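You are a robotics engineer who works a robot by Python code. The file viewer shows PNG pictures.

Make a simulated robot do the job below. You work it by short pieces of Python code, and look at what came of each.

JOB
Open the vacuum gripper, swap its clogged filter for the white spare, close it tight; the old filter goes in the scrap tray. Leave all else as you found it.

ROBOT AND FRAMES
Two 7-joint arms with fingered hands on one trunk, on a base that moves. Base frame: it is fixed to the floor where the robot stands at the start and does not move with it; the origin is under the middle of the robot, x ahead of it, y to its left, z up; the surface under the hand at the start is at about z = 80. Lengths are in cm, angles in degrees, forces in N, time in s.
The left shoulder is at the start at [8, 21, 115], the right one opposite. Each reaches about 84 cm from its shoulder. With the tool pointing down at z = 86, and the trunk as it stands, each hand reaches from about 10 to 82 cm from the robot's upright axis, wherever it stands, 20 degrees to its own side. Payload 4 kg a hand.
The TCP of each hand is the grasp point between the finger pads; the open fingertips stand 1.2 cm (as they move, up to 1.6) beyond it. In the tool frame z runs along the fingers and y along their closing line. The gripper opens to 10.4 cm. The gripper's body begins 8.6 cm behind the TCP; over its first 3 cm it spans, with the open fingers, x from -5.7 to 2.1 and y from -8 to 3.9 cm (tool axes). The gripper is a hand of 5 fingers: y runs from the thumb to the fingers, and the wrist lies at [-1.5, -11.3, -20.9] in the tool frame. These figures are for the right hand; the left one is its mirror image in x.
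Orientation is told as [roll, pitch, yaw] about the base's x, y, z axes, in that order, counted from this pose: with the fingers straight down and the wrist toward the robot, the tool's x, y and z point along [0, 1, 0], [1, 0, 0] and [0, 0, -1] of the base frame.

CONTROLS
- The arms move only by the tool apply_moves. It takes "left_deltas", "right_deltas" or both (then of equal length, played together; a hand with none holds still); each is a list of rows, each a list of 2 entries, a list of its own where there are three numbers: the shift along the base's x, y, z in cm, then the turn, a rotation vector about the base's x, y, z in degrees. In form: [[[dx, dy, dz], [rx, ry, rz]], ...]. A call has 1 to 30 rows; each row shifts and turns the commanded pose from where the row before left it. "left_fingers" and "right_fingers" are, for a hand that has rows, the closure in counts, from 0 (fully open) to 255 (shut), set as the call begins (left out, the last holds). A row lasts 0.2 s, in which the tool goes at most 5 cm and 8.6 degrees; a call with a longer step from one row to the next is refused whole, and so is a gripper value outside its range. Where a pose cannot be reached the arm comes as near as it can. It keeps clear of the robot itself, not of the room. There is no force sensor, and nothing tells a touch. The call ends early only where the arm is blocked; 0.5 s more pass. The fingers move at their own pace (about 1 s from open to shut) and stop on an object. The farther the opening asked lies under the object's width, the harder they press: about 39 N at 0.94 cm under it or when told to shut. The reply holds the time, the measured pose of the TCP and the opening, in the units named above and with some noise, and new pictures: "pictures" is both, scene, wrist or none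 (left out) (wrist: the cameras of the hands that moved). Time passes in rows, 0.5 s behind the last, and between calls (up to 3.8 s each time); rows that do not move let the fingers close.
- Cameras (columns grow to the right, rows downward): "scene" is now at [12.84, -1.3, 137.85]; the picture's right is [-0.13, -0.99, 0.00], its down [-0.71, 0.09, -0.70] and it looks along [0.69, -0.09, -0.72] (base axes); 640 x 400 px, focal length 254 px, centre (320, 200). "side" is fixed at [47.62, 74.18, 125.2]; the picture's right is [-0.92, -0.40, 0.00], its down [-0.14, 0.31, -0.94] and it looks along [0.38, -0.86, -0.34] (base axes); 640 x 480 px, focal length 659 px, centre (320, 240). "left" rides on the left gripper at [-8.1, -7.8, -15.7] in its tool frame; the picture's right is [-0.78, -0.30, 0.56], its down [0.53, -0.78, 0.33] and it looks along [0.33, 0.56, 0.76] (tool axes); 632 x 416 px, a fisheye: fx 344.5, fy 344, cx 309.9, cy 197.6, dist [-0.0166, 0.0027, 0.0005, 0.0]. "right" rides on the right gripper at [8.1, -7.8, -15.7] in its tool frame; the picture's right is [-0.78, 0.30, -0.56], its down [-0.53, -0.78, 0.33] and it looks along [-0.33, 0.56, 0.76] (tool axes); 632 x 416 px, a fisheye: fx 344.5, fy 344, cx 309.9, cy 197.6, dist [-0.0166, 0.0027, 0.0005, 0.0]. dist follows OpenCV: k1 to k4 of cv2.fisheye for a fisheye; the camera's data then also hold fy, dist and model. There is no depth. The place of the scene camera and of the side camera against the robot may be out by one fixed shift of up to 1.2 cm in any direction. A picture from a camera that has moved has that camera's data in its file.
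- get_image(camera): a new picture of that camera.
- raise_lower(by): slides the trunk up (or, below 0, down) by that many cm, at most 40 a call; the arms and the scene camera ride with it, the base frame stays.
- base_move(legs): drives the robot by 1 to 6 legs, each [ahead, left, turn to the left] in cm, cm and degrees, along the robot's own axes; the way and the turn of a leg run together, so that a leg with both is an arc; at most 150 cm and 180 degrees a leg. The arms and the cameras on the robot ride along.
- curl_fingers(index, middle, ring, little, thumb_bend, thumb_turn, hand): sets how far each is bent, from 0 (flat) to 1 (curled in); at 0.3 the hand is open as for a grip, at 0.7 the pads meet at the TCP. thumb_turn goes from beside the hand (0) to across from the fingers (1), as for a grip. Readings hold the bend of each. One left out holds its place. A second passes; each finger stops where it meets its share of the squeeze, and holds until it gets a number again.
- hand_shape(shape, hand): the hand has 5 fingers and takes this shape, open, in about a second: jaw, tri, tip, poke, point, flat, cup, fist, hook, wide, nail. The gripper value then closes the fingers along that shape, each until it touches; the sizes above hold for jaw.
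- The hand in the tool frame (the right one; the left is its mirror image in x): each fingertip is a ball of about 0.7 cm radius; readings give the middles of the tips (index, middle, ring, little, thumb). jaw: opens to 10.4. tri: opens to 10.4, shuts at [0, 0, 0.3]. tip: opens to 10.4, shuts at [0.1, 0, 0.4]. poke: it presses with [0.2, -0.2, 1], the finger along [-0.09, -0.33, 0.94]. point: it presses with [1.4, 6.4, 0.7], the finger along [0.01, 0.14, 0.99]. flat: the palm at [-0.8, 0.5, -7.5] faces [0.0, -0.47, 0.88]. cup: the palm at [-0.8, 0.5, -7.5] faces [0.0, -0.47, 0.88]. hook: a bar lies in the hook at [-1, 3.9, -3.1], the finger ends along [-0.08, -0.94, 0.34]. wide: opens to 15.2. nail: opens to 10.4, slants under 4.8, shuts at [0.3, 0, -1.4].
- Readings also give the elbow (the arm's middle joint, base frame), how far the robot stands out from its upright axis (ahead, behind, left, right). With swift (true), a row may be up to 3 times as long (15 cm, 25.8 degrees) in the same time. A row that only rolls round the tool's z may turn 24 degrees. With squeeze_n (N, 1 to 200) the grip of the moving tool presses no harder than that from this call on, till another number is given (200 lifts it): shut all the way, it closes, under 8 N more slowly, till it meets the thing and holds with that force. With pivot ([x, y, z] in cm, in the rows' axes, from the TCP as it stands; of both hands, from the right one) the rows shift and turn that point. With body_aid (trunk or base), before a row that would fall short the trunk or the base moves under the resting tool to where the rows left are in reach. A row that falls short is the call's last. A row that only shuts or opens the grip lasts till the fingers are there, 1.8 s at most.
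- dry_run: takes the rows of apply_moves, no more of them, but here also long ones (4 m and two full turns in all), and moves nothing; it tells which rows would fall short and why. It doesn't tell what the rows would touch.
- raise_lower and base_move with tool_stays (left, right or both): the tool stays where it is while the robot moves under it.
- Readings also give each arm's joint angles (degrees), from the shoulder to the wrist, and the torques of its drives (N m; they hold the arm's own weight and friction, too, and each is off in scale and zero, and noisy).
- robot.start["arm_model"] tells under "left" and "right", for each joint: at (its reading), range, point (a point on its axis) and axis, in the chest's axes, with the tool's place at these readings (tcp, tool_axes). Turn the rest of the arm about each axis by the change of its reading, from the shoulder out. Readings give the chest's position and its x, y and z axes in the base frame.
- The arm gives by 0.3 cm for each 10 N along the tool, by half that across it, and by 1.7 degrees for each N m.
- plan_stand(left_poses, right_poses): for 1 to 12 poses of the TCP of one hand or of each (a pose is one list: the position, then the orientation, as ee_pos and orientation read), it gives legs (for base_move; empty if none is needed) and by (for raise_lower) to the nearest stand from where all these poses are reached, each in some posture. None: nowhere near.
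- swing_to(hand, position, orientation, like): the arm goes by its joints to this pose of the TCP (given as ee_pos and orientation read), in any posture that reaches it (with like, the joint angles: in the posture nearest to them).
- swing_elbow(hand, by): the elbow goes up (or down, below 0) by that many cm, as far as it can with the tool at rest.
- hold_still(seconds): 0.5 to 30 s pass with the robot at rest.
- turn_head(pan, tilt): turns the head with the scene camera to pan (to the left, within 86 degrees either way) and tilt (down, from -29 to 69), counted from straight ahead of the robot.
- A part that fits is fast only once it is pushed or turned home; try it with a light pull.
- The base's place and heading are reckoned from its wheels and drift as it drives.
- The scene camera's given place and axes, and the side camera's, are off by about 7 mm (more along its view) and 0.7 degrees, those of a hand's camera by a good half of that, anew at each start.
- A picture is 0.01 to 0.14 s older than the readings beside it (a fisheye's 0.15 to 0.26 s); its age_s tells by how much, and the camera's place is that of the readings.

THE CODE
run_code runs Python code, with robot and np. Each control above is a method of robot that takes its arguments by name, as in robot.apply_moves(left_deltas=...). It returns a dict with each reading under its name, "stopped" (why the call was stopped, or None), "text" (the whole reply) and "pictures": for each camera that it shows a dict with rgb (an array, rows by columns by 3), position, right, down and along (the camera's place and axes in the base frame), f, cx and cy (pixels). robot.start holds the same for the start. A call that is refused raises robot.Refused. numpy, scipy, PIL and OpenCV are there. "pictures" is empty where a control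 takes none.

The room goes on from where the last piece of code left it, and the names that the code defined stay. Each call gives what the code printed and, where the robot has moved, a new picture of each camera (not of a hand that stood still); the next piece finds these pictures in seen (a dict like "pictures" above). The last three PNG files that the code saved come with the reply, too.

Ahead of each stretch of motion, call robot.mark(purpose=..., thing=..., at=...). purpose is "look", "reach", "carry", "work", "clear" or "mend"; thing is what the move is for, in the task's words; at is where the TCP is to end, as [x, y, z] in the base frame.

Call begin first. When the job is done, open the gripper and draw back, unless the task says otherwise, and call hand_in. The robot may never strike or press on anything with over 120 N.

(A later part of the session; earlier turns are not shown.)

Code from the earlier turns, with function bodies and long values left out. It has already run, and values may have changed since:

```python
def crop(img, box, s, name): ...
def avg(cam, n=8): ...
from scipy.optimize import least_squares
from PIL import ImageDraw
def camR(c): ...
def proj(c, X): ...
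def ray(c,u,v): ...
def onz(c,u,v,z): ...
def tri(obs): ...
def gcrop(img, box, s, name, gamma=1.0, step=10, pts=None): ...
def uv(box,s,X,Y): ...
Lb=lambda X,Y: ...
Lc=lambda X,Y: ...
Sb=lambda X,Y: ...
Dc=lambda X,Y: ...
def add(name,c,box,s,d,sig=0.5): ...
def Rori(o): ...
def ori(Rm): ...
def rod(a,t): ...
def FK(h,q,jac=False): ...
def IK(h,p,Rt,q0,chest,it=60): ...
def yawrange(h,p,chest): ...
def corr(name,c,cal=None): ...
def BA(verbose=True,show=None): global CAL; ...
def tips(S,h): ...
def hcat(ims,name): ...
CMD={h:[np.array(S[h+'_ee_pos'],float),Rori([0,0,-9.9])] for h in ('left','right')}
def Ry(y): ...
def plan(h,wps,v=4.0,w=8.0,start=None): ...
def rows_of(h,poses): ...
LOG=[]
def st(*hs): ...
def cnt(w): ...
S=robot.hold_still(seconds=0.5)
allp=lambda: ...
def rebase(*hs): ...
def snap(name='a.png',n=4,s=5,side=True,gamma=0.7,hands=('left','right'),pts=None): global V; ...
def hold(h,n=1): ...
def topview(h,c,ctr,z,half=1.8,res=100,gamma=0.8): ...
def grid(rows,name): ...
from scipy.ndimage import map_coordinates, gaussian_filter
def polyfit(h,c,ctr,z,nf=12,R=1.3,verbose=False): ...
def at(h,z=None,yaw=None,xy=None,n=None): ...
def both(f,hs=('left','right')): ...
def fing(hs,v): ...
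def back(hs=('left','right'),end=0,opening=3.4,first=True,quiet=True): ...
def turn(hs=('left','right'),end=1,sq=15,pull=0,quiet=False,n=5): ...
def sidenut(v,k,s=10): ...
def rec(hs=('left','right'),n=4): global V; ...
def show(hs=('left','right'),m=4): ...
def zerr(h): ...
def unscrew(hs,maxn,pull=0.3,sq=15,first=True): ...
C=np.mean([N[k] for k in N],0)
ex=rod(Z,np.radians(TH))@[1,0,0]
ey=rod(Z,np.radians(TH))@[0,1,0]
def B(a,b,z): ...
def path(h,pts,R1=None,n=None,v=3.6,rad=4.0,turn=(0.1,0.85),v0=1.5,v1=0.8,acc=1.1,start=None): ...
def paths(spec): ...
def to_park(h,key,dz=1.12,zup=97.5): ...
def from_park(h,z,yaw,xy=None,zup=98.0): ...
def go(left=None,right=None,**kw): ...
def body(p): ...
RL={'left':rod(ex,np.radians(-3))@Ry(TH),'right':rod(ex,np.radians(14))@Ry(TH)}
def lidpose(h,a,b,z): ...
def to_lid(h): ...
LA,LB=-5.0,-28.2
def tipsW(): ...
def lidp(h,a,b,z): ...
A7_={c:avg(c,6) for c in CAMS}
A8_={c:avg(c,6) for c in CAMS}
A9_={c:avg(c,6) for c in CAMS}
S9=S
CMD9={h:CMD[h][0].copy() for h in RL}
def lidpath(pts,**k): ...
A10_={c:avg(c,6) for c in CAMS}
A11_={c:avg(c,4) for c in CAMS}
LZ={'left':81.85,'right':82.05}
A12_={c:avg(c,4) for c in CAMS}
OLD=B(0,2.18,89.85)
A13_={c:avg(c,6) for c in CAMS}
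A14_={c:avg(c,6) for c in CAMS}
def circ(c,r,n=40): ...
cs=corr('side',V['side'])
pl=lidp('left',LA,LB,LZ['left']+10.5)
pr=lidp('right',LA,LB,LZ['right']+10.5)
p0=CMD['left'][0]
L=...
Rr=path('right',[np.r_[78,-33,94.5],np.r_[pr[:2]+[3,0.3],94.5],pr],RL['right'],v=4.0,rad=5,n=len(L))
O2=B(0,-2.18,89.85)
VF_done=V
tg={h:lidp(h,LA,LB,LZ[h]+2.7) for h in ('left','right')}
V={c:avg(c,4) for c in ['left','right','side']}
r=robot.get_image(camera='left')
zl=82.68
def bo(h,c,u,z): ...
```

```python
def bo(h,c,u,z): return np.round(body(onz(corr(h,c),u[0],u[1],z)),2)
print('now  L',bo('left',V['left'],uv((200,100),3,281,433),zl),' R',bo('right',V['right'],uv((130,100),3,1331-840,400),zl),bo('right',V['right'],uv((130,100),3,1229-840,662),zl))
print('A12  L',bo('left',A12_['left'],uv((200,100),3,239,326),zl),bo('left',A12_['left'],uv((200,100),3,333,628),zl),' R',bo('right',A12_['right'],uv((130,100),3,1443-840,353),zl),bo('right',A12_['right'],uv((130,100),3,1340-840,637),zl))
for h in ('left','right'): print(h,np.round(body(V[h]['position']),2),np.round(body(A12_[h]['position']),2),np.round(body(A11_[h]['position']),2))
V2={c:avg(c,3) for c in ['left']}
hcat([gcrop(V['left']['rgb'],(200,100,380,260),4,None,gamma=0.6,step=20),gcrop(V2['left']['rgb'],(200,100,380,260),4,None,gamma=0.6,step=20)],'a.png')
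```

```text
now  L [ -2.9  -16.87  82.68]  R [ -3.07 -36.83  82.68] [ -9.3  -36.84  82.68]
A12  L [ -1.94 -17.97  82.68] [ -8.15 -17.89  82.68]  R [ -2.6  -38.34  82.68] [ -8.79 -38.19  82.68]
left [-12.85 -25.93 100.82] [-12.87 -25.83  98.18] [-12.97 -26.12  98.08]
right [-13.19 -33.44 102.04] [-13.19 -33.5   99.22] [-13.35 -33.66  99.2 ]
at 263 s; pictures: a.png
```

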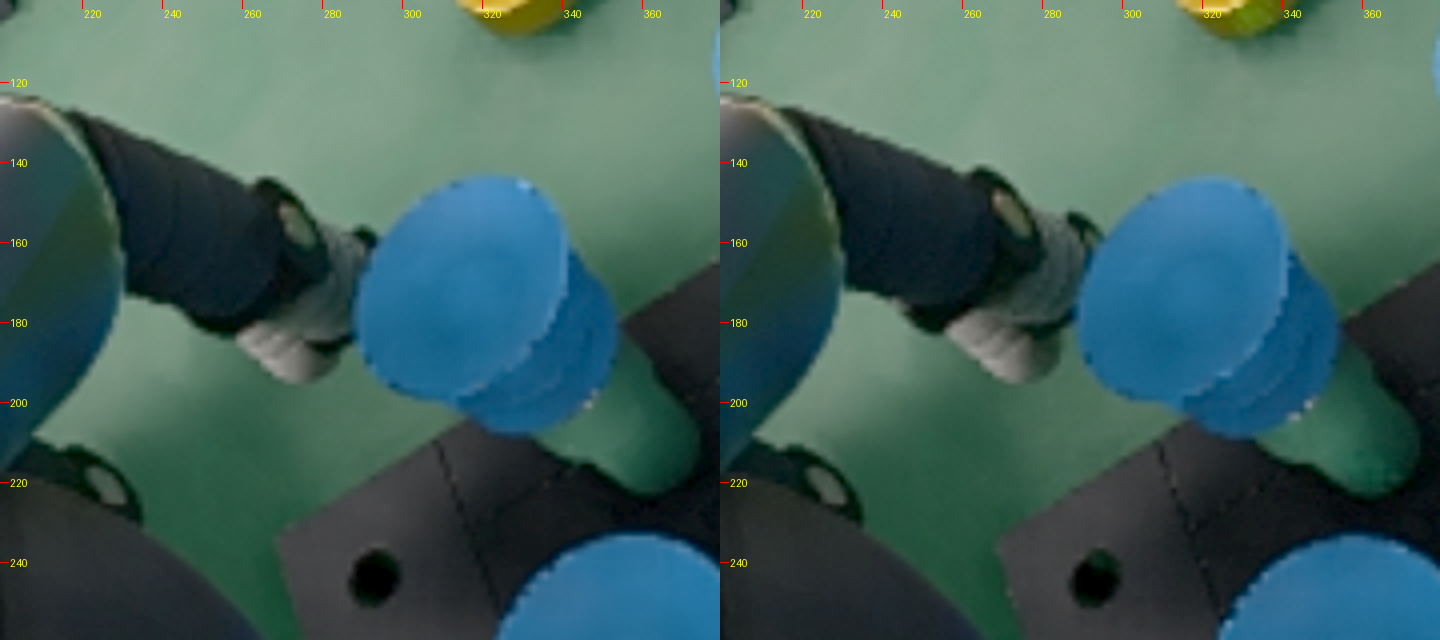

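```python
box=(485,215,625,350)
LP=lambda a,b,z:np.array([B(a+i*2.5,b+j*5,z) for i in(-1,1) for j in(-1,0,1)])
ims=[]
for v in (A11_,A12_,A13_,A14_,VF_done,V):
    ims.append(gcrop(v['side']['rgb'],box,4,None,gamma=0.6,step=20,pts=proj(corr('side',v['side']),LP(LA,LB,88.4))))
grid([ims[:3],ims[3:]],'a.png')
ims=[gcrop(v['scene']['rgb'],(350,210,470,310),5,None,gamma=0.6,step=20) for v in (A12_,A13_,A14_,seen) if 'scene' in v]
grid([ims[:2],ims[2:]],'b.png')
for v in (A13_,A14_,VF_done): print([np.round(body(v[h]['position']),2) for h in ('left','right')])
```

```text
[array([  0.39,  13.97, 103.87]), array([ -7.78,  10.37, 108.76])]
[array([ -7.71,  -5.83, 108.12]), array([ 14.99, -13.81,  97.05])]
[array([-12.81, -26.12, 108.58]), array([-13.14, -33.55, 109.81])]
at 263 s; pictures: a.png, b.png
```

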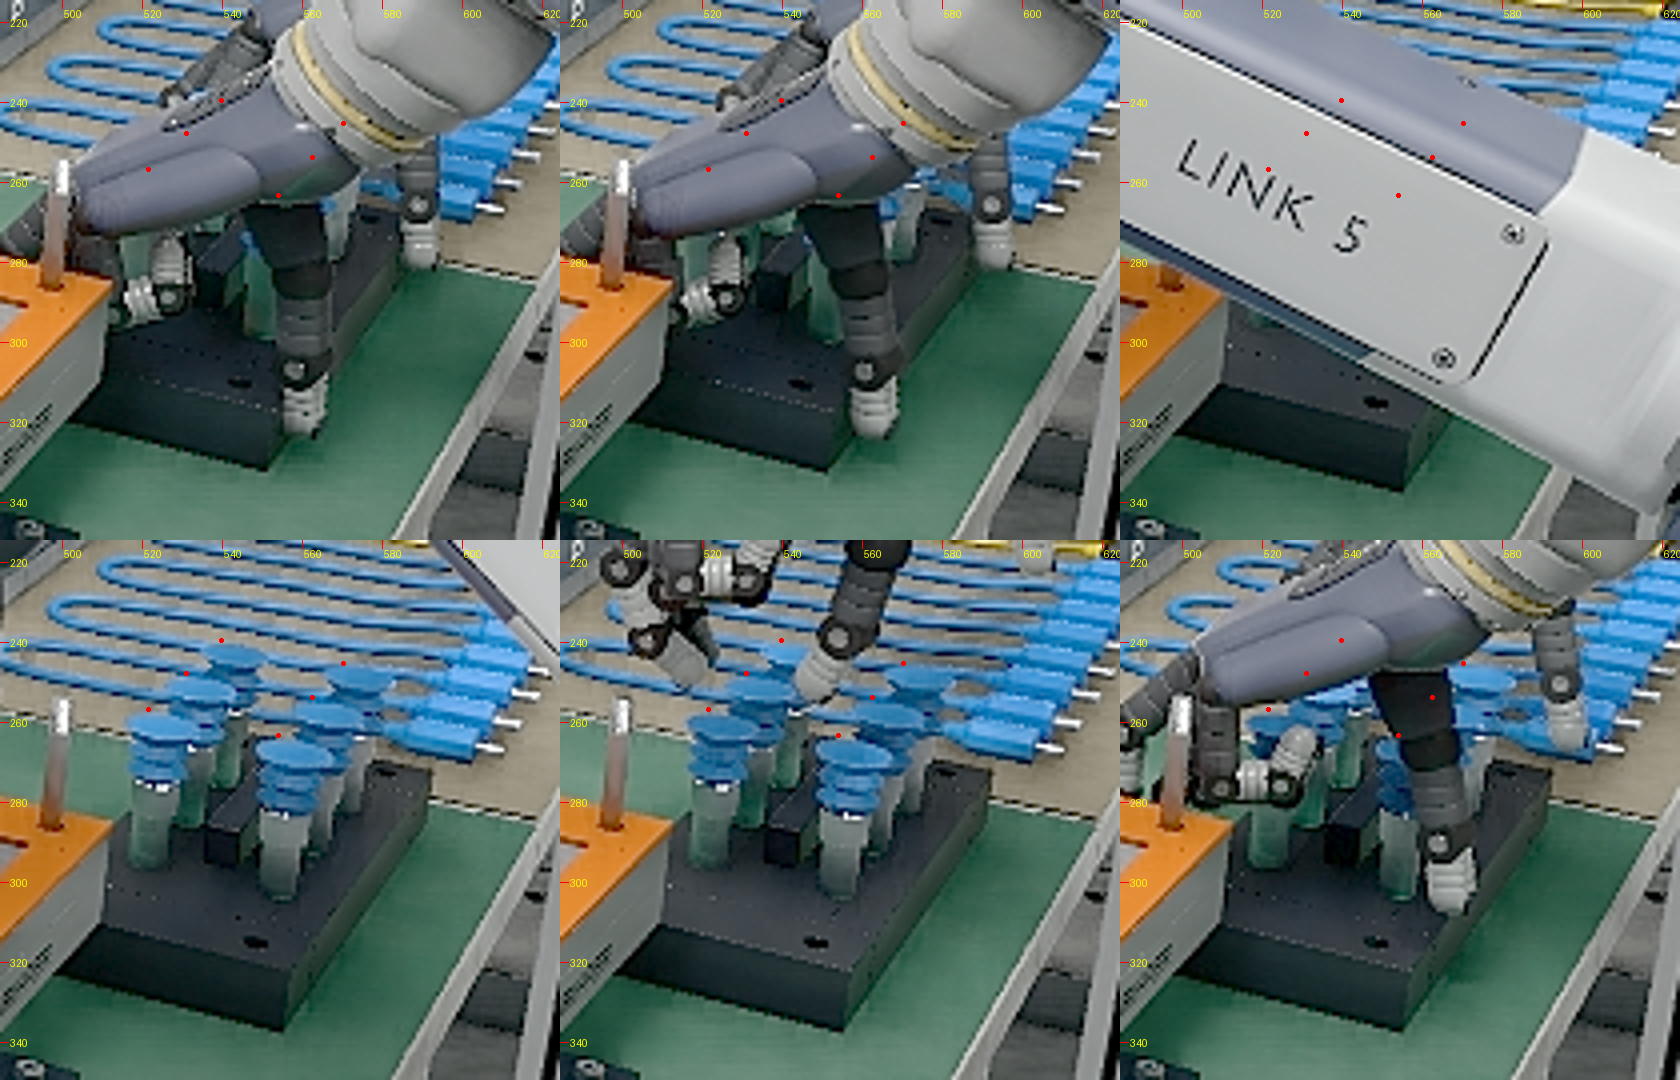

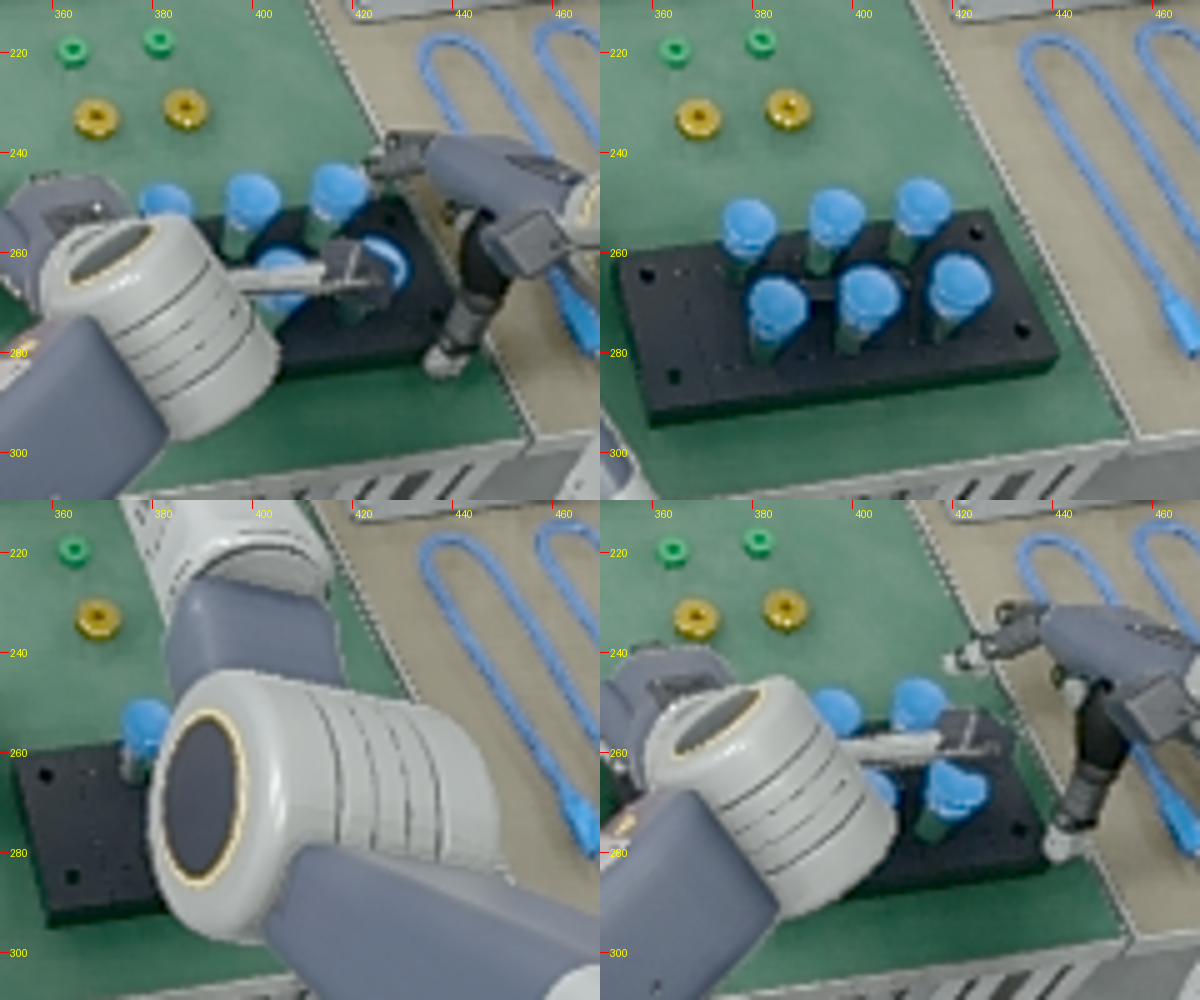

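```python
def holefit(c,h,P,r=0.45,show=False):
    """refine the centre of a dark/green hole on a horizontal plane at P"""
    cc=corr(h,c); P=np.array(P,float)
    return topview(h,c,P,P[2],half=1.2,res=100,gamma=0.45)
la,lb,lr=-5.75,-26.85,np.radians(1.35)
def LH(i,j,z=82.68,la=None,lb=None,lr=None):
    la=globals()['la'] if la is None else la; lb=globals()['lb'] if lb is None else lb; lr=globals()['lr'] if lr is None else lr
    a,b=i*3.08,j*10
    return B(la+a*np.cos(lr)-b*np.sin(lr),lb+a*np.sin(lr)+b*np.cos(lr),z)
def cross(im):
    d=ImageDraw.Draw(im); w=im.width//2; d.line([(w-8,w),(w+8,w)],fill=(255,0,0)); d.line([(w,w-8),(w,w+8)],fill=(255,0,0)); return im
rows=[]
for v in (VF_done,V):
    for h in ('left','right'):
        rows.append([cross(holefit(v[h],h,LH(i,j))) for i,j in ((1,1),(-1,1),(1,-1),(-1,-1))])
grid(rows,'a.png')
rows=[]
for v,zt in ((A7_,90.84),(A9_,96.14)):
    for h in ('left','right'):
        rows.append([cross(holefit(v[h],h,LH(i,j,zt,0,0,0))) for i,j in ((1,1),(-1,1),(1,-1),(-1,-1))])
grid(rows,'b.png')
```

```text
at 263 s; pictures: a.png, b.png
```

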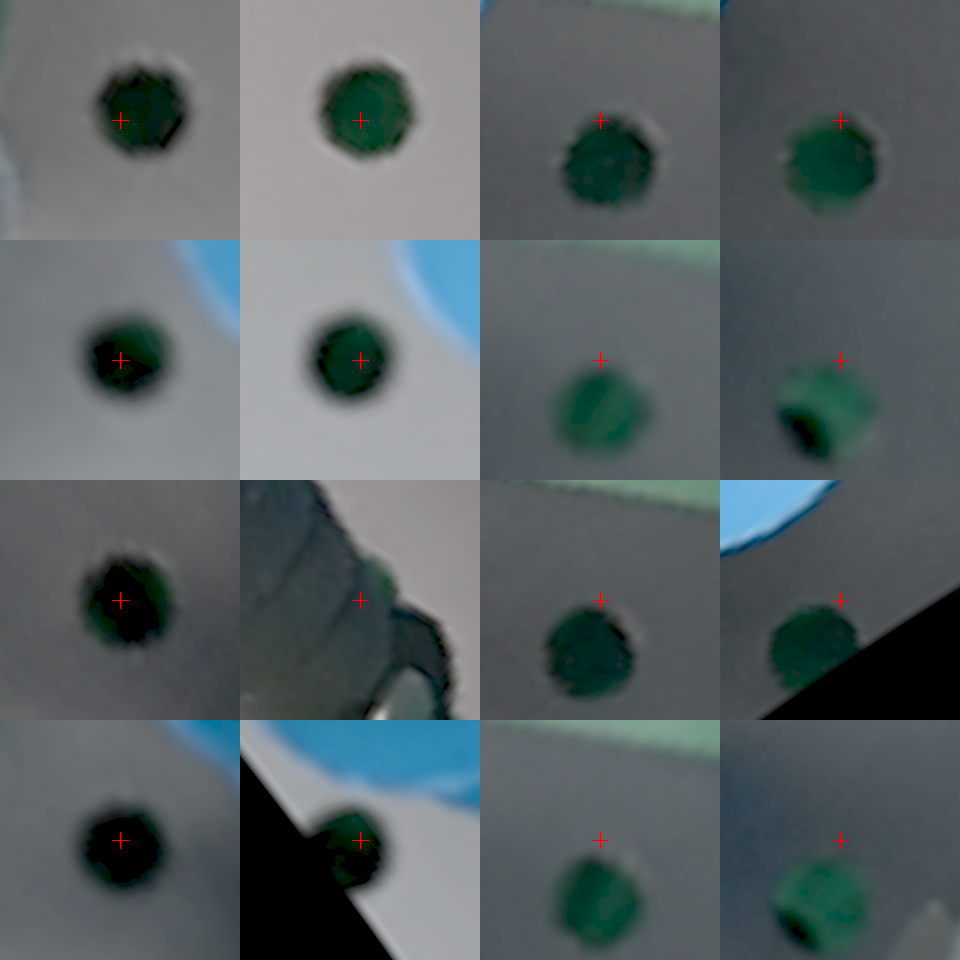

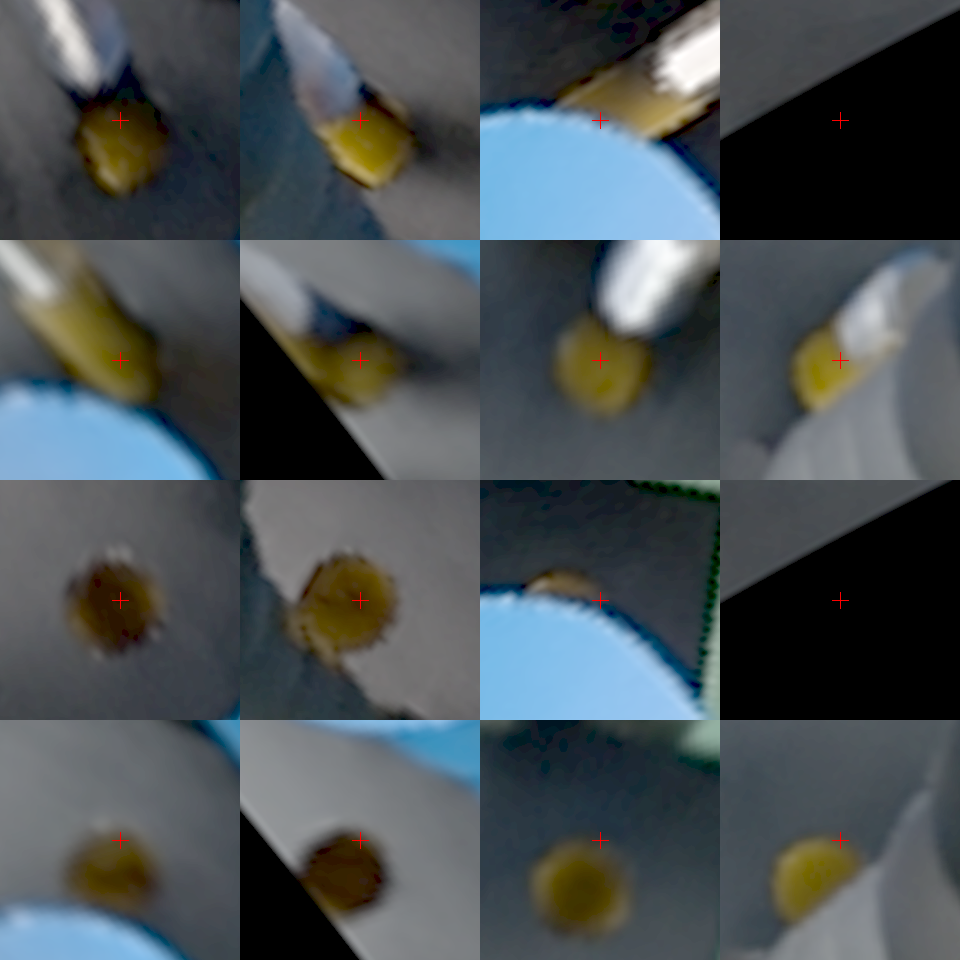

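```python
def holec(c,h,P,rad=0.47,it=3):
    """centre of a round hole in the lid top (plane z=P[2]) by radial edge fit"""
    cc=corr(h,c); rgb=c['rgb'].astype(float)/255; g=rgb**0.45
    P=np.array(P,float); th=np.radians(np.arange(0,360,6.)); rr=np.arange(0.15,0.85,0.01)
    for k in range(it):
        Pw=np.stack([P[0]+np.outer(np.cos(th),rr),P[1]+np.outer(np.sin(th),rr),np.full((len(th),len(rr)),P[2])],-1)
        u=proj(cc,Pw.reshape(-1,3))
        pr=np.stack([map_coordinates(g[...,j],[u[:,1],u[:,0]],order=3).reshape(len(th),-1) for j in range(3)],-1)
        d=np.linalg.norm(gaussian_filter(pr,(0.5,3,0),order=(0,1,0)),axis=2); i=d.argmax(1); r=rr[i]
        s=least_squares(lambda p:p[0]*np.cos(th)+p[1]*np.sin(th)+p[2]-r,[0,0,rad],loss='cauchy',f_scale=0.03)
        P[:2]+=s.x[:2]
    return P,round(s.x[2],2)
def toolpose(h,c):
    Rc=camR(c); ax=np.array([[-0.78,-0.30,0.56],[0.53,-0.78,0.33],[0.33,0.56,0.76]]) if h=='left' else np.array([[-0.78,0.30,-0.56],[-0.53,-0.78,0.33],[-0.33,0.56,0.76]])
    return c['position']
# holes relative to the camera (body axes)
ref={}
for h,ij,d in (('left',(1,1),(-0.05,0.05)),('right',(1,-1),(-0.48,0.2))):
    P,r=holec(A9_[h],h,LH(*ij,96.14,0,0,0)+np.r_[d,0]); ref[h]=P-np.array(A9_[h]['position'])
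    print('A9',h,np.round(body(P),2),r,np.round(ref[h],2),'tcp',np.round(body(S9[h+'_ee_pos']),2),'cmd',np.round(body(CMD9[h][0]),2))
now={}
for h,ij,d in (('left',(1,1),(0,-0.08)),('right',(1,-1),(-0.62,0.02))):
    P,r=holec(V[h],h,LH(*ij)+np.r_[d,0]); now[h]=P-np.array(V[h]['position'])
    sh=now[h]-ref[h]
    print('now',h,np.round(body(P),2),r,np.round(now[h],2),'shift body',np.round([sh@np.r_[ex[:2],0],sh@np.r_[ey[:2],0],sh[2]],2),'tcp',np.round(body(S[h+'_ee_pos']),2),'cmd',np.round(body(CMD[h][0]),2))
for v,nm in ((A10_,'A10'),(A11_,'A11'),(A12_,'A12')):
    print(nm,[np.round(body(v[h]['position']),2) for h in ('left','right')])
box={'left':(230,150,400,380),'right':(230,150,400,380)}
grid([[gcrop(v[h]['rgb'],box[h],2.5,None,gamma=0.5,step=20) for v in (A7_,A9_,A10_,A11_)] for h in ('left','right')],'a.png')
```

```text
Traceback (most recent call last):
  File "code73", line 20, in <module>
    print('A9',h,np.round(body(P),2),r,np.round(ref[h],2),'tcp',np.round(body(S9[h+'_ee_pos']),2),'cmd',np.round(body(CMD9[h][0]),2))
                                                                                                                 ~~~~^^^^^^^^^^^^
  File "code45", line 3, in body
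    def body(p): d=np.array(p)-C; return np.round([d@ex,d@ey,p[2]],2)
                                                             ~^^^
IndexError: invalid index to scalar variable.
at 263 s; pictures: none, as the robot has not moved
```

```python
print(CMD9, ex, ey, C)
ref={}
for h,ij,d in (('left',(1,1),(-0.05,0.05)),('right',(1,-1),(-0.48,0.2))):
    P,r=holec(A9_[h],h,LH(*ij,96.14,0,0,0)+np.r_[d,0]); ref[h]=P-np.array(A9_[h]['position'])
    print('A9',h,np.round(body(P),2),r,np.round(ref[h],2),'tcp',np.round(body(S9[h+'_ee_pos']),2),'cmd',np.round(body(CMD9[h]),2))
now={}
for h,ij,d in (('left',(1,1),(0,-0.08)),('right',(1,-1),(-0.62,0.02))):
    P,r=holec(V[h],h,LH(*ij)+np.r_[d,0]); now[h]=P-np.array(V[h]['position'])
    sh=now[h]-ref[h]
    print('now',h,np.round(body(P),2),r,np.round(now[h],2),'shift body',np.round([sh@np.r_[ex[:2],0],sh@np.r_[ey[:2],0],sh[2]],2),'tcp',np.round(body(S[h+'_ee_pos']),2),'cmd',np.round(body(CMD[h][0]),2))
for v,nm in ((A7_,'A7'),(A8_,'A8'),(A9_,'A9'),(A10_,'A10'),(A11_,'A11'),(A12_,'A12')):
    print(nm,[np.round(body(v[h]['position']),2) for h in ('left','right')])
box={'left':(230,150,400,380),'right':(230,150,400,380)}
grid([[gcrop(v[h]['rgb'],box[h],2.5,None,gamma=0.5,step=20) for v in (A7_,A9_,A10_,A11_)] for h in ('left','right')],'a.png')
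```

```text
{'left': array([64.11954404,  3.96646189, 95.45      ]), 'right': array([ 60.68230496, -14.61990375,  95.45      ])} [ 0.98555606 -0.1693495   0.        ] [0.1693495  0.98555606 0.        ] [62.68673576 -5.37583229 93.25983777]
A9 left [ 2.98 10.11 96.14] 0.44 [ 12.06   5.87 -15.4 ] tcp [-0.32  9.58 95.28] cmd [-0.17  9.45 95.45]
A9 right [ 2.53 -9.9  96.14] 0.31 [  9.82  -6.5  -16.49] tcp [-0.44 -9.35 95.42] cmd [-0.41 -9.45 95.45]
now left [ -2.91 -16.86  82.68] 0.43 [ 11.33   7.25 -18.14] shift body [-0.95  1.24 -2.74] tcp [ -5.16 -18.72  84.48] cmd [ -5.17 -18.75  84.55]
now right [ -3.06 -36.86  82.68] 0.41 [  9.41  -5.08 -19.36] shift body [-0.64  1.33 -2.87] tcp [ -5.27 -37.58  84.68] cmd [ -5.41 -37.65  84.75]
A7 [array([ -7.91,   2.07, 106.3 ]), array([ -7.99,  -5.3 , 107.45])]
A8 [array([ -7.77,   2.03, 108.37]), array([ -7.99,  -5.35, 109.19])]
A9 [array([ -7.91,   2.28, 111.54]), array([ -8.25,  -5.16, 112.63])]
A10 [array([-12.75, -26.08,  98.78]), array([-13.21, -33.63,  99.71])]
A11 [array([-12.97, -26.12,  98.08]), array([-13.35, -33.66,  99.2 ])]
A12 [array([-12.87, -25.83,  98.18]), array([-13.19, -33.5 ,  99.22])]
at 263 s; pictures: a.png
```

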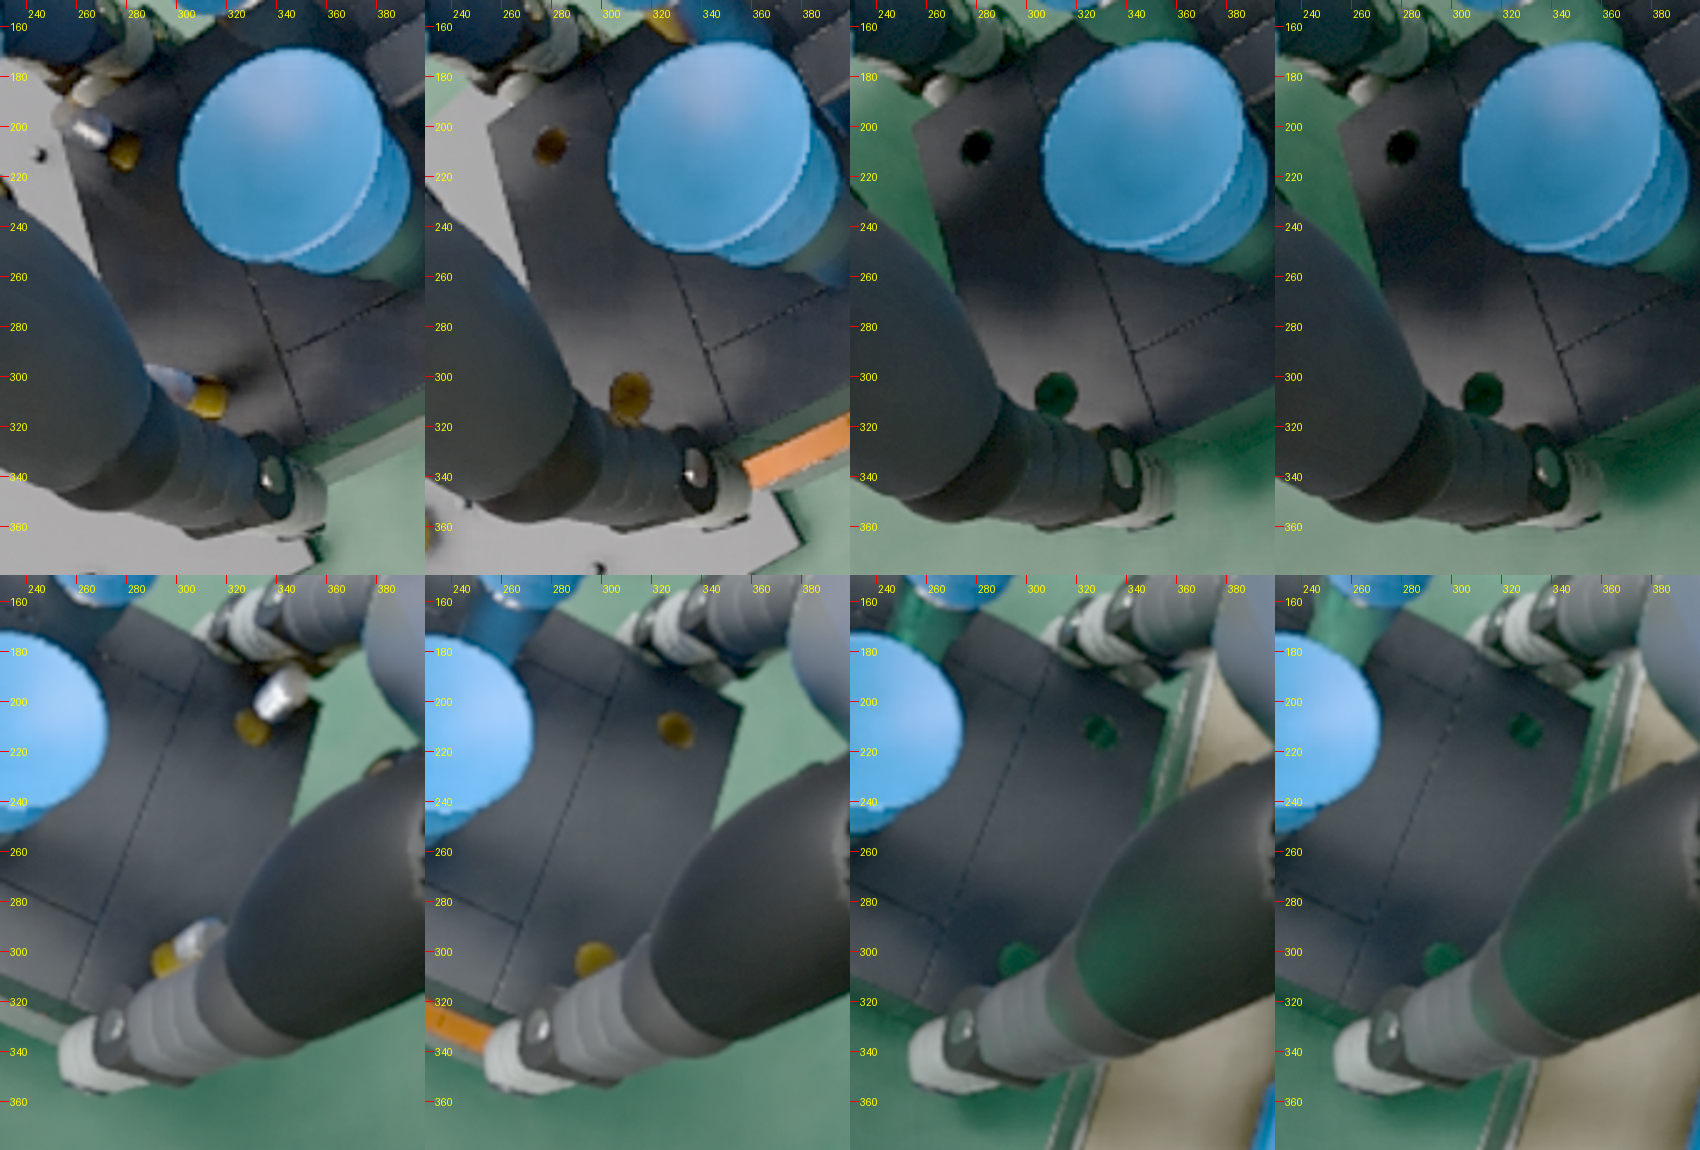

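```python
G2={'left':(-6.02,-17.93),'right':(-6.13,-36.33)}
robot.mark(purpose='reach',thing='lid of the vacuum gripper',at=[float(x) for x in B(*G2['left'],LZ['left'])])
go(**both(lambda h:plan(h,[(B(*G2[h],LZ[h]+2.5),RL[h],2),(B(*G2[h],LZ[h]+1.5),RL[h],2)])))
V={c:avg(c,4) for c in ['left','right','side']}
for h,ij,P0 in (('left',(1,1),B(-2.91,-16.86,82.68)),('right',(1,-1),B(-3.06,-36.86,82.68))):
    P,r=holec(V[h],h,P0); sh=P-np.array(V[h]['position'])-ref[h]
    print(h,body(P),r,'shift',np.round([sh@ex,sh@ey,sh[2]],2),'tips',[body(p).tolist() for p in tips(S,h)])
hcat([gcrop(V['left']['rgb'],(200,100,480,400),3,None,gamma=0.6,step=20),gcrop(V['right']['rgb'],(130,100,410,400),3,None,gamma=0.6,step=20)],'a.png')
gcrop(V['side']['rgb'],(470,200,630,350),7,'s.png',gamma=0.6)
```

```text
t=264.7 l pos [53.71, -21.96, 83.42] ori [-3.0, 0.1, -9.6] err [-0.01  0.07  0.07] [0.  0.1 0.1] w 9.61 
     tq [-0.61, 12.65, -0.63, 5.05, -0.61, 0.62, 0.15] q [-49.5, 33.1, -9.6, 61.9, -25.5, -73.3, 62.7] elb [31.68, 10.34, 100.0]
t=264.7 r pos [50.56, -40.12, 83.74] ori [14.1, 0.0, -9.6] err [0.07 0.02 0.19] [ 0.1 -0.   0.1] w 10.39 
     tq [0.33, 6.96, -0.94, 5.27, 0.69, 0.33, 0.18] q [12.6, 14.1, 33.8, 88.3, 27.6, -82.6, -41.8] elb [22.2, -19.71, 96.49]
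left [ -2.85 -16.86  82.68] 0.42 shift [-0.03  0.5  -1.5 ] tips [[-0.39, -18.78, 83.15], [-0.06, -16.96, 82.99], [-6.76, -15.1, 88.92], [-6.9, -13.89, 89.4], [-11.95, -17.93, 83.31]]
right [ -3.   -36.95  82.68] 0.4 shift [ 0.11 -0.05 -1.69] tips [[-0.32, -35.31, 83.69], [-0.15, -36.97, 83.2], [-6.78, -40.05, 88.42], [-6.83, -41.35, 88.87], [-12.08, -36.32, 83.61]]
at 266 s; pictures: scene, right, left, side, a.png, s.png
```

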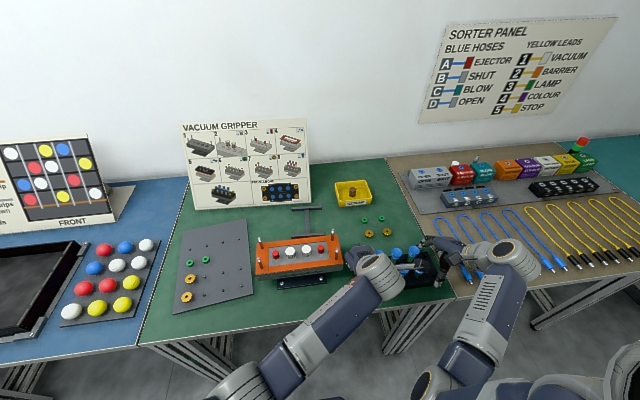

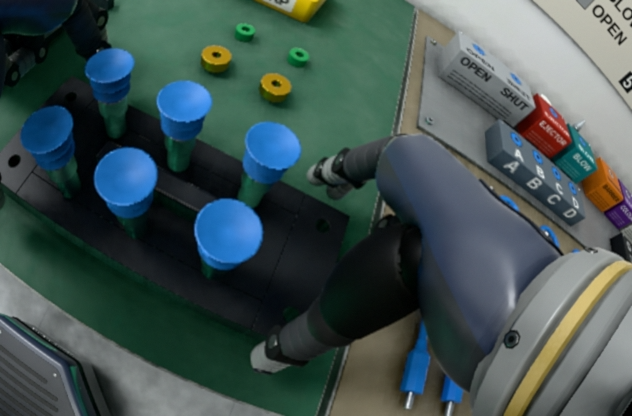

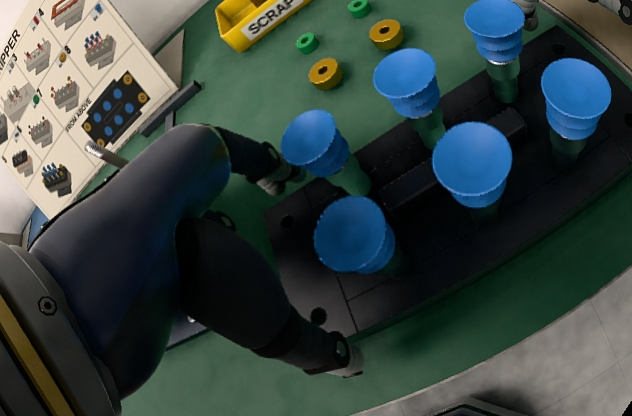

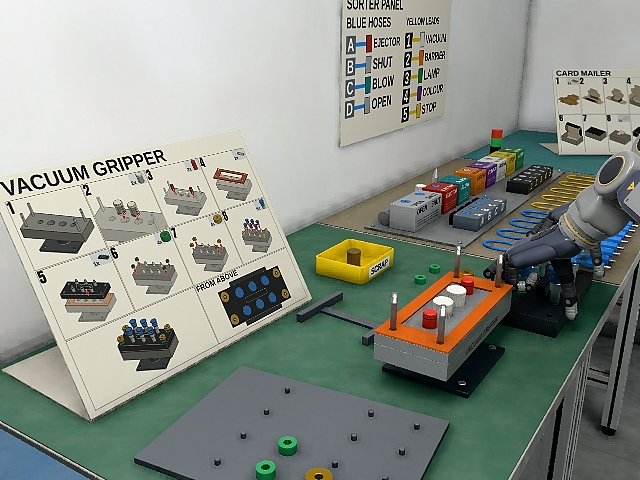

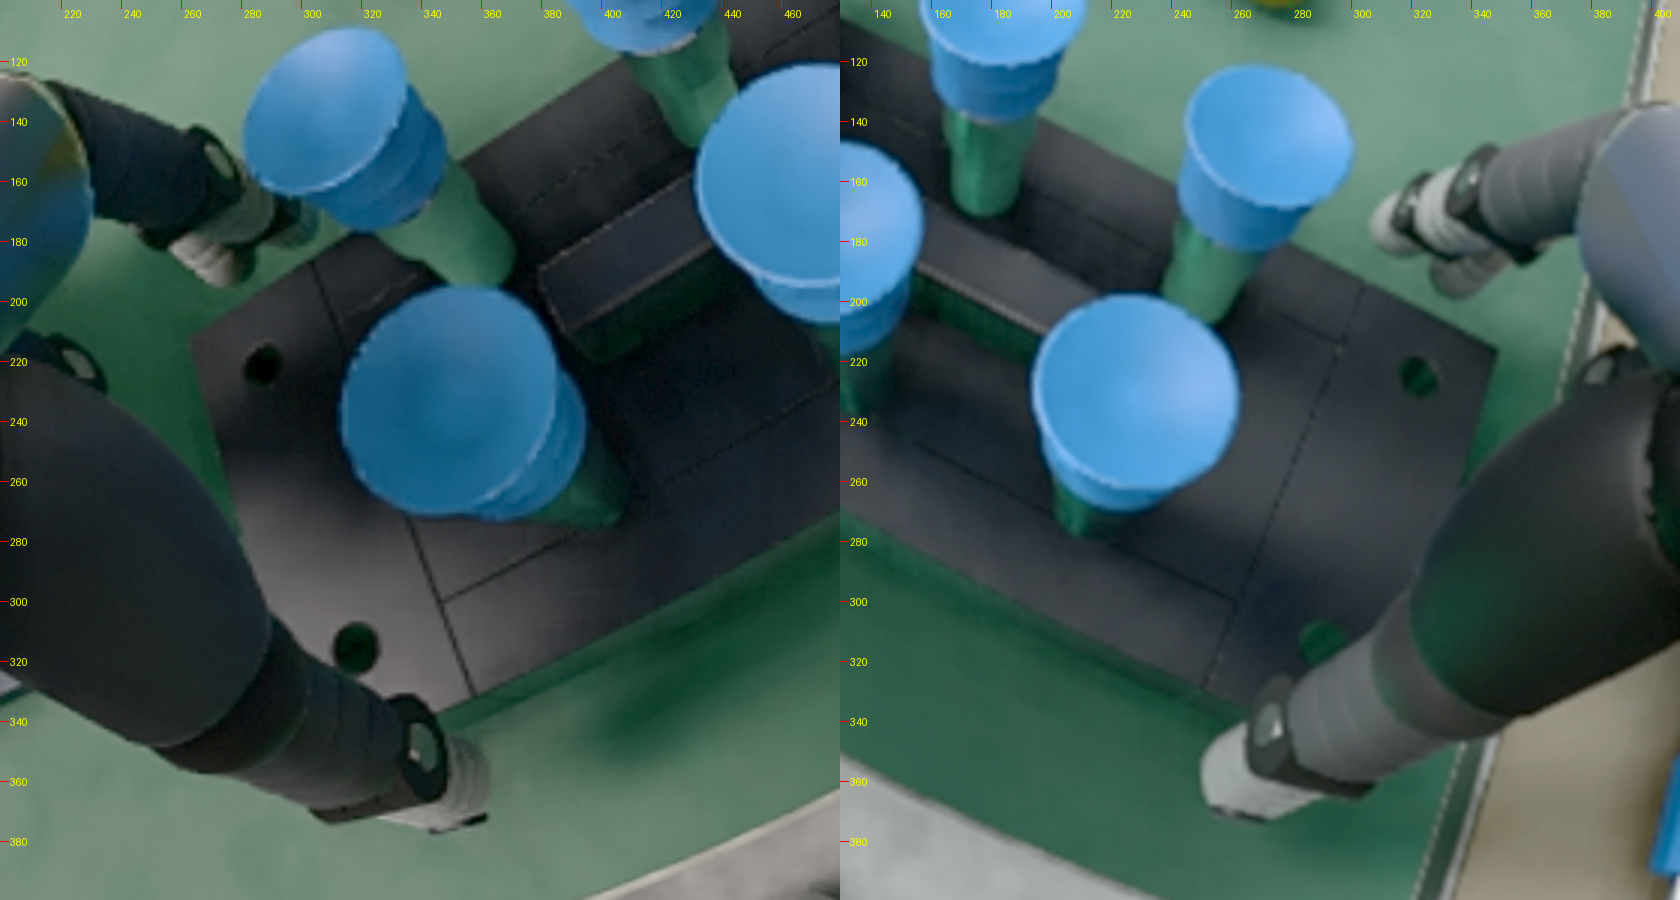

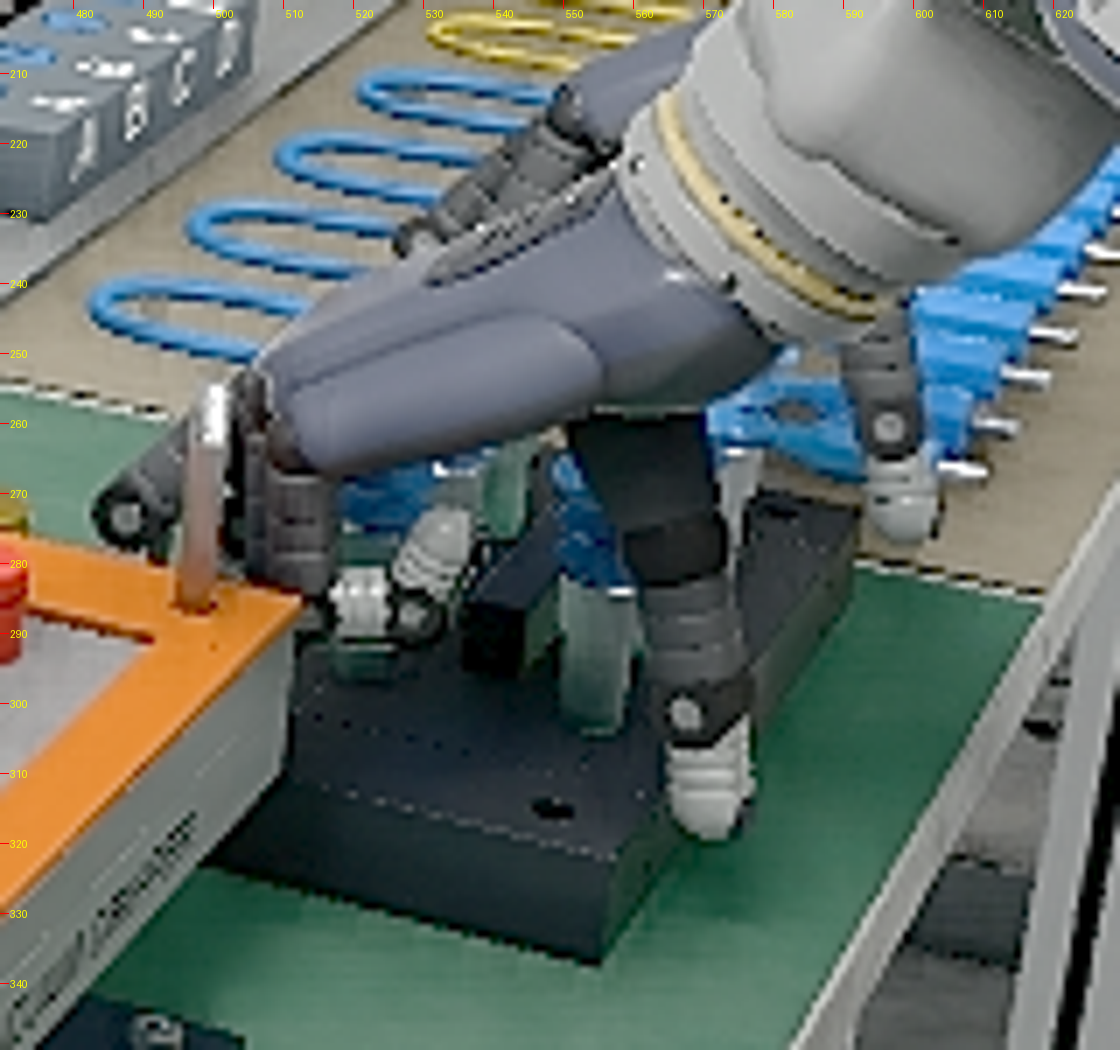

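```python
for r in LOG:
    if r.get('left_grip_width',0)>8: print(r['t'],r['left_grip_width'],r['right_grip_width'],np.round(body(r['left_ee_pos']),2),np.round(body(r['right_ee_pos']),2),[r['left_fingertips'][i] for i in (0,1,4)],[r['right_fingertips'][i] for i in (0,1,4)])
print(S['text'])
```

```text
215.9 9.88 9.93 [-0.22  9.29 92.85] [-0.11 -9.4  92.82] [[-0.84, 5.81, 0.36], [0.8, 5.79, 0.39], [-0.04, -5.89, 0.18]] [[0.92, 5.9, 0.31], [-0.87, 5.92, 0.38], [0.0, -5.96, 0.14]]
217.2 9.89 9.93 [-0.11  9.36 90.11] [-0.4  -9.47 90.2 ] [[-0.84, 5.91, 0.31], [0.8, 5.79, 0.39], [-0.04, -5.89, 0.18]] [[0.86, 6.05, 0.13], [-0.87, 5.92, 0.38], [0.0, -5.96, 0.14]]
218.3 9.47 9.51 [-0.12  9.35 90.12] [-0.41 -9.49 90.25] [[-0.9, 5.83, 0.32], [0.87, 5.42, 0.45], [0.03, -5.33, 0.29]] [[0.84, 5.69, 0.26], [-0.85, 5.47, 0.45], [0.05, -5.23, 0.44]]
219.9 9.35 9.51 [-0.16  9.34 92.15] [-0.26 -9.56 92.14] [[-0.84, 5.71, 0.44], [0.87, 5.42, 0.45], [-0.07, -5.18, 0.24]] [[0.9, 5.67, 0.37], [-0.85, 5.47, 0.45], [0.12, -5.15, 0.42]]
221.2 9.35 9.61 [-0.32  9.58 95.28] [-0.44 -9.35 95.42] [[-0.84, 5.71, 0.44], [0.75, 5.4, 0.36], [-0.14, -5.12, 0.38]] [[0.9, 5.71, 0.38], [-0.85, 5.47, 0.45], [0.01, -5.18, 0.43]]
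225.4 9.39 9.65 [ -5.17 -18.91  82.58] [ -5.4  -37.86  82.48] [[-0.84, 5.71, 0.44], [0.9, 5.45, 0.49], [-0.14, -5.12, 0.38]] [[0.88, 5.68, 0.39], [-0.85, 5.47, 0.45], [0.01, -5.18, 0.43]]
226.2 9.39 9.65 [ -5.2 -18.8  81.9] [ -5.41 -37.81  82.15] [[-0.89, 5.69, 0.22], [0.9, 5.45, 0.49], [-0.14, -5.16, 0.3]] [[0.88, 5.68, 0.39], [-0.85, 5.47, 0.45], [-0.04, -5.2, 0.35]]
227.8 9.58 9.36 [ -5.12 -18.8   81.72] [ -5.36 -37.56  82.06] [[-0.88, 5.82, 0.36], [0.84, 5.71, 0.49], [-0.04, -5.69, 0.26]] [[0.82, 5.78, 0.17], [-0.83, 5.81, 0.31], [0.02, -5.55, 0.15]]
233.4 9.4 9.36 [ -5.27 -18.66  85.71] [ -5.26 -37.59  85.16] [[-0.89, 5.5, 0.33], [0.84, 5.71, 0.49], [-0.22, -5.3, 0.37]] [[0.85, 5.17, 0.48], [-0.83, 5.81, 0.31], [-0.01, -5.58, 0.26]]
257.1 9.6 10.39 [ -5.16 -18.72  84.48] [ -5.27 -37.58  84.68] [[-0.9, 5.48, 0.37], [0.91, 5.98, 0.37], [-0.04, -5.91, 0.12]] [[0.93, 5.75, 0.29], [-0.8, 5.92, 0.36], [-0.04, -6.01, 0.12]]
264.7 9.61 10.39 [ -6.04 -17.86  83.42] [ -6.07 -36.3   83.74] [[-0.91, 5.65, 0.31], [0.91, 5.98, 0.37], [-0.04, -5.91, 0.12]] [[0.93, 5.75, 0.29], [-0.8, 5.92, 0.36], [-0.04, -6.01, 0.12]]
t: 264.7
left_ee_pos: [53.71, -21.96, 83.42]
left_orientation: [-3.0, 0.1, -9.6]
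left_grip_width: 9.61
left_shape: tri
left_bend: [0.31, 0.3, 0.95, 0.96, 0.35, 0.97]
left_fingertips: [[-0.91, 5.65, 0.31], [0.91, 5.98, 0.37], [2.47, -0.72, -5.64], [3.66, -0.86, -6.18], [-0.04, -5.91, 0.12]]
left_joint angles: [-49.5, 33.1, -9.6, 61.9, -25.5, -73.3, 62.7]
left_joint torques: [-0.61, 12.65, -0.63, 5.05, -0.61, 0.62, 0.15]
left_elbow: [31.68, 10.34, 100.0]
right_ee_pos: [50.56, -40.12, 83.74]
right_orientation: [14.1, 0.0, -9.6]
right_grip_width: 10.39
right_shape: tri
right_bend: [0.3, 0.3, 0.95, 0.96, 0.3, 0.97]
right_fingertips: [[0.93, 5.75, 0.29], [-0.8, 5.92, 0.36], [-2.5, -0.72, -5.45], [-3.65, -0.78, -6.21], [-0.04, -6.01, 0.12]]
right_joint angles: [12.6, 14.1, 33.8, 88.3, 27.6, -82.6, -41.8]
right_joint torques: [0.33, 6.96, -0.94, 5.27, 0.69, 0.33, 0.18]
right_elbow: [22.2, -19.71, 96.49]
left joints allow a turn about the tool's z of: [130.0, -60.0]
right joints allow a turn about the tool's z of: [110.0, -150.0]
trunk travel left (down, up): [-63.5, 20.5]
robot x, y, heading: [12.28, 3.2, -9.7]
stands out: [52.6, 27.0, 30.0, 48.4]
chest position: [12.78, 3.14, 126.13]
chest axes: [[0.9851, -0.1721, -0.0019], [0.1721, 0.9851, 0.0012], [0.0017, -0.0015, 1.0]]
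head pan, tilt: [-7.5, 45.5]
at 266 s; pictures: none, as the robot has not moved
```

```python
G2={'left':(-5.76,-17.93),'right':(-5.82,-36.36)}
LZ2={'left':81.85,'right':81.98}
go(**both(lambda h:plan(h,[(B(*G2[h],LZ[h]+1.3),RL[h],1),(B(*G2[h],LZ2[h]),RL[h],3)])))
if abs(zerr('left'))<0.3 and abs(zerr('right'))<0.3:
    robot.mark(purpose='reach',thing='lid of the vacuum gripper',at=[float(x) for x in CMD['left'][0]])
    go(left=hold('left',2),right=hold('right',2),lf=cnt(8.3),rf=cnt(8.3),squeeze_n=25)
V={c:avg(c,4) for c in ['left','right','side']}; A20_=V
for h,P0 in (('left',B(-2.7,-16.86,82.68)),('right',B(-2.8,-36.9,82.68))):
    P,r=holec(V[h],h,P0); sh=P-np.array(V[h]['position'])-ref[h]
    print(h,body(P),r,'shift',np.round([sh@ex,sh@ey,sh[2]],2),[S[h+'_fingertips'][i] for i in (0,1,4)])
box={'left':(230,150,400,380),'right':(230,150,400,380)}
grid([[gcrop(v[h]['rgb'],box[h],3,None,gamma=0.5,step=20) for h in ('left','right')] for v in (V,A11_)],'a.png')
```

```text
t=269.5 l pos [54.04, -22.02, 81.94] ori [-3.0, 0.1, -9.5] err [0.07 0.05 0.09] [0.  0.1 0.2] w 9.61 
     tq [-0.51, 11.56, -0.84, 5.52, -0.64, 0.53, 0.13] q [-49.2, 32.9, -9.6, 59.5, -25.8, -70.9, 63.7] elb [31.93, 10.59, 100.01]
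t=269.5 r pos [50.82, -40.19, 82.02] ori [14.2, 0.0, -9.7] err [0.03 0.04 0.04] [ 0.2 -0.   0. ] w 10.39 
     tq [0.14, 6.9, -0.8, 5.27, 0.78, 0.43, 0.15] q [12.5, 13.8, 33.8, 85.6, 27.9, -79.9, -43.0] elb [21.96, -19.64, 96.38]
t=271.1 l pos [53.92, -21.93, 81.99] ori [-3.2, 0.0, -9.5] err [-0.05  0.14  0.14] [-0.2  0.   0.2] w 9.29 
     tq [-0.2, 11.45, -0.13, 4.5, -0.53, 0.46, 0.01] q [-49.2, 32.8, -9.6, 59.7, -25.9, -70.9, 63.8] elb [31.65, 10.24, 99.74]
t=271.1 r pos [50.86, -40.15, 82.14] ori [14.1, 0.1, -9.7] err [0.07 0.08 0.16] [0.1 0.1 0. ] w 9.19 
     tq [0.04, 6.6, -0.96, 5.13, 0.79, 0.26, 0.08] q [12.5, 13.9, 33.7, 85.6, 27.7, -79.9, -42.8] elb [22.16, -19.83, 96.32]
left [ -2.81 -16.93  82.68] 0.41 shift [-0.27  0.28 -0.06] [[-0.94, 5.67, 0.46], [0.91, 5.15, 0.38], [-0.06, -5.43, 0.32]]
right [ -2.96 -36.93  82.68] 0.39 shift [-0.06 -0.05 -0.13] [[0.88, 5.17, 0.38], [-0.92, 5.22, 0.37], [0.0, -5.44, 0.31]]
at 271 s; pictures: scene, right, left, side, a.png
```

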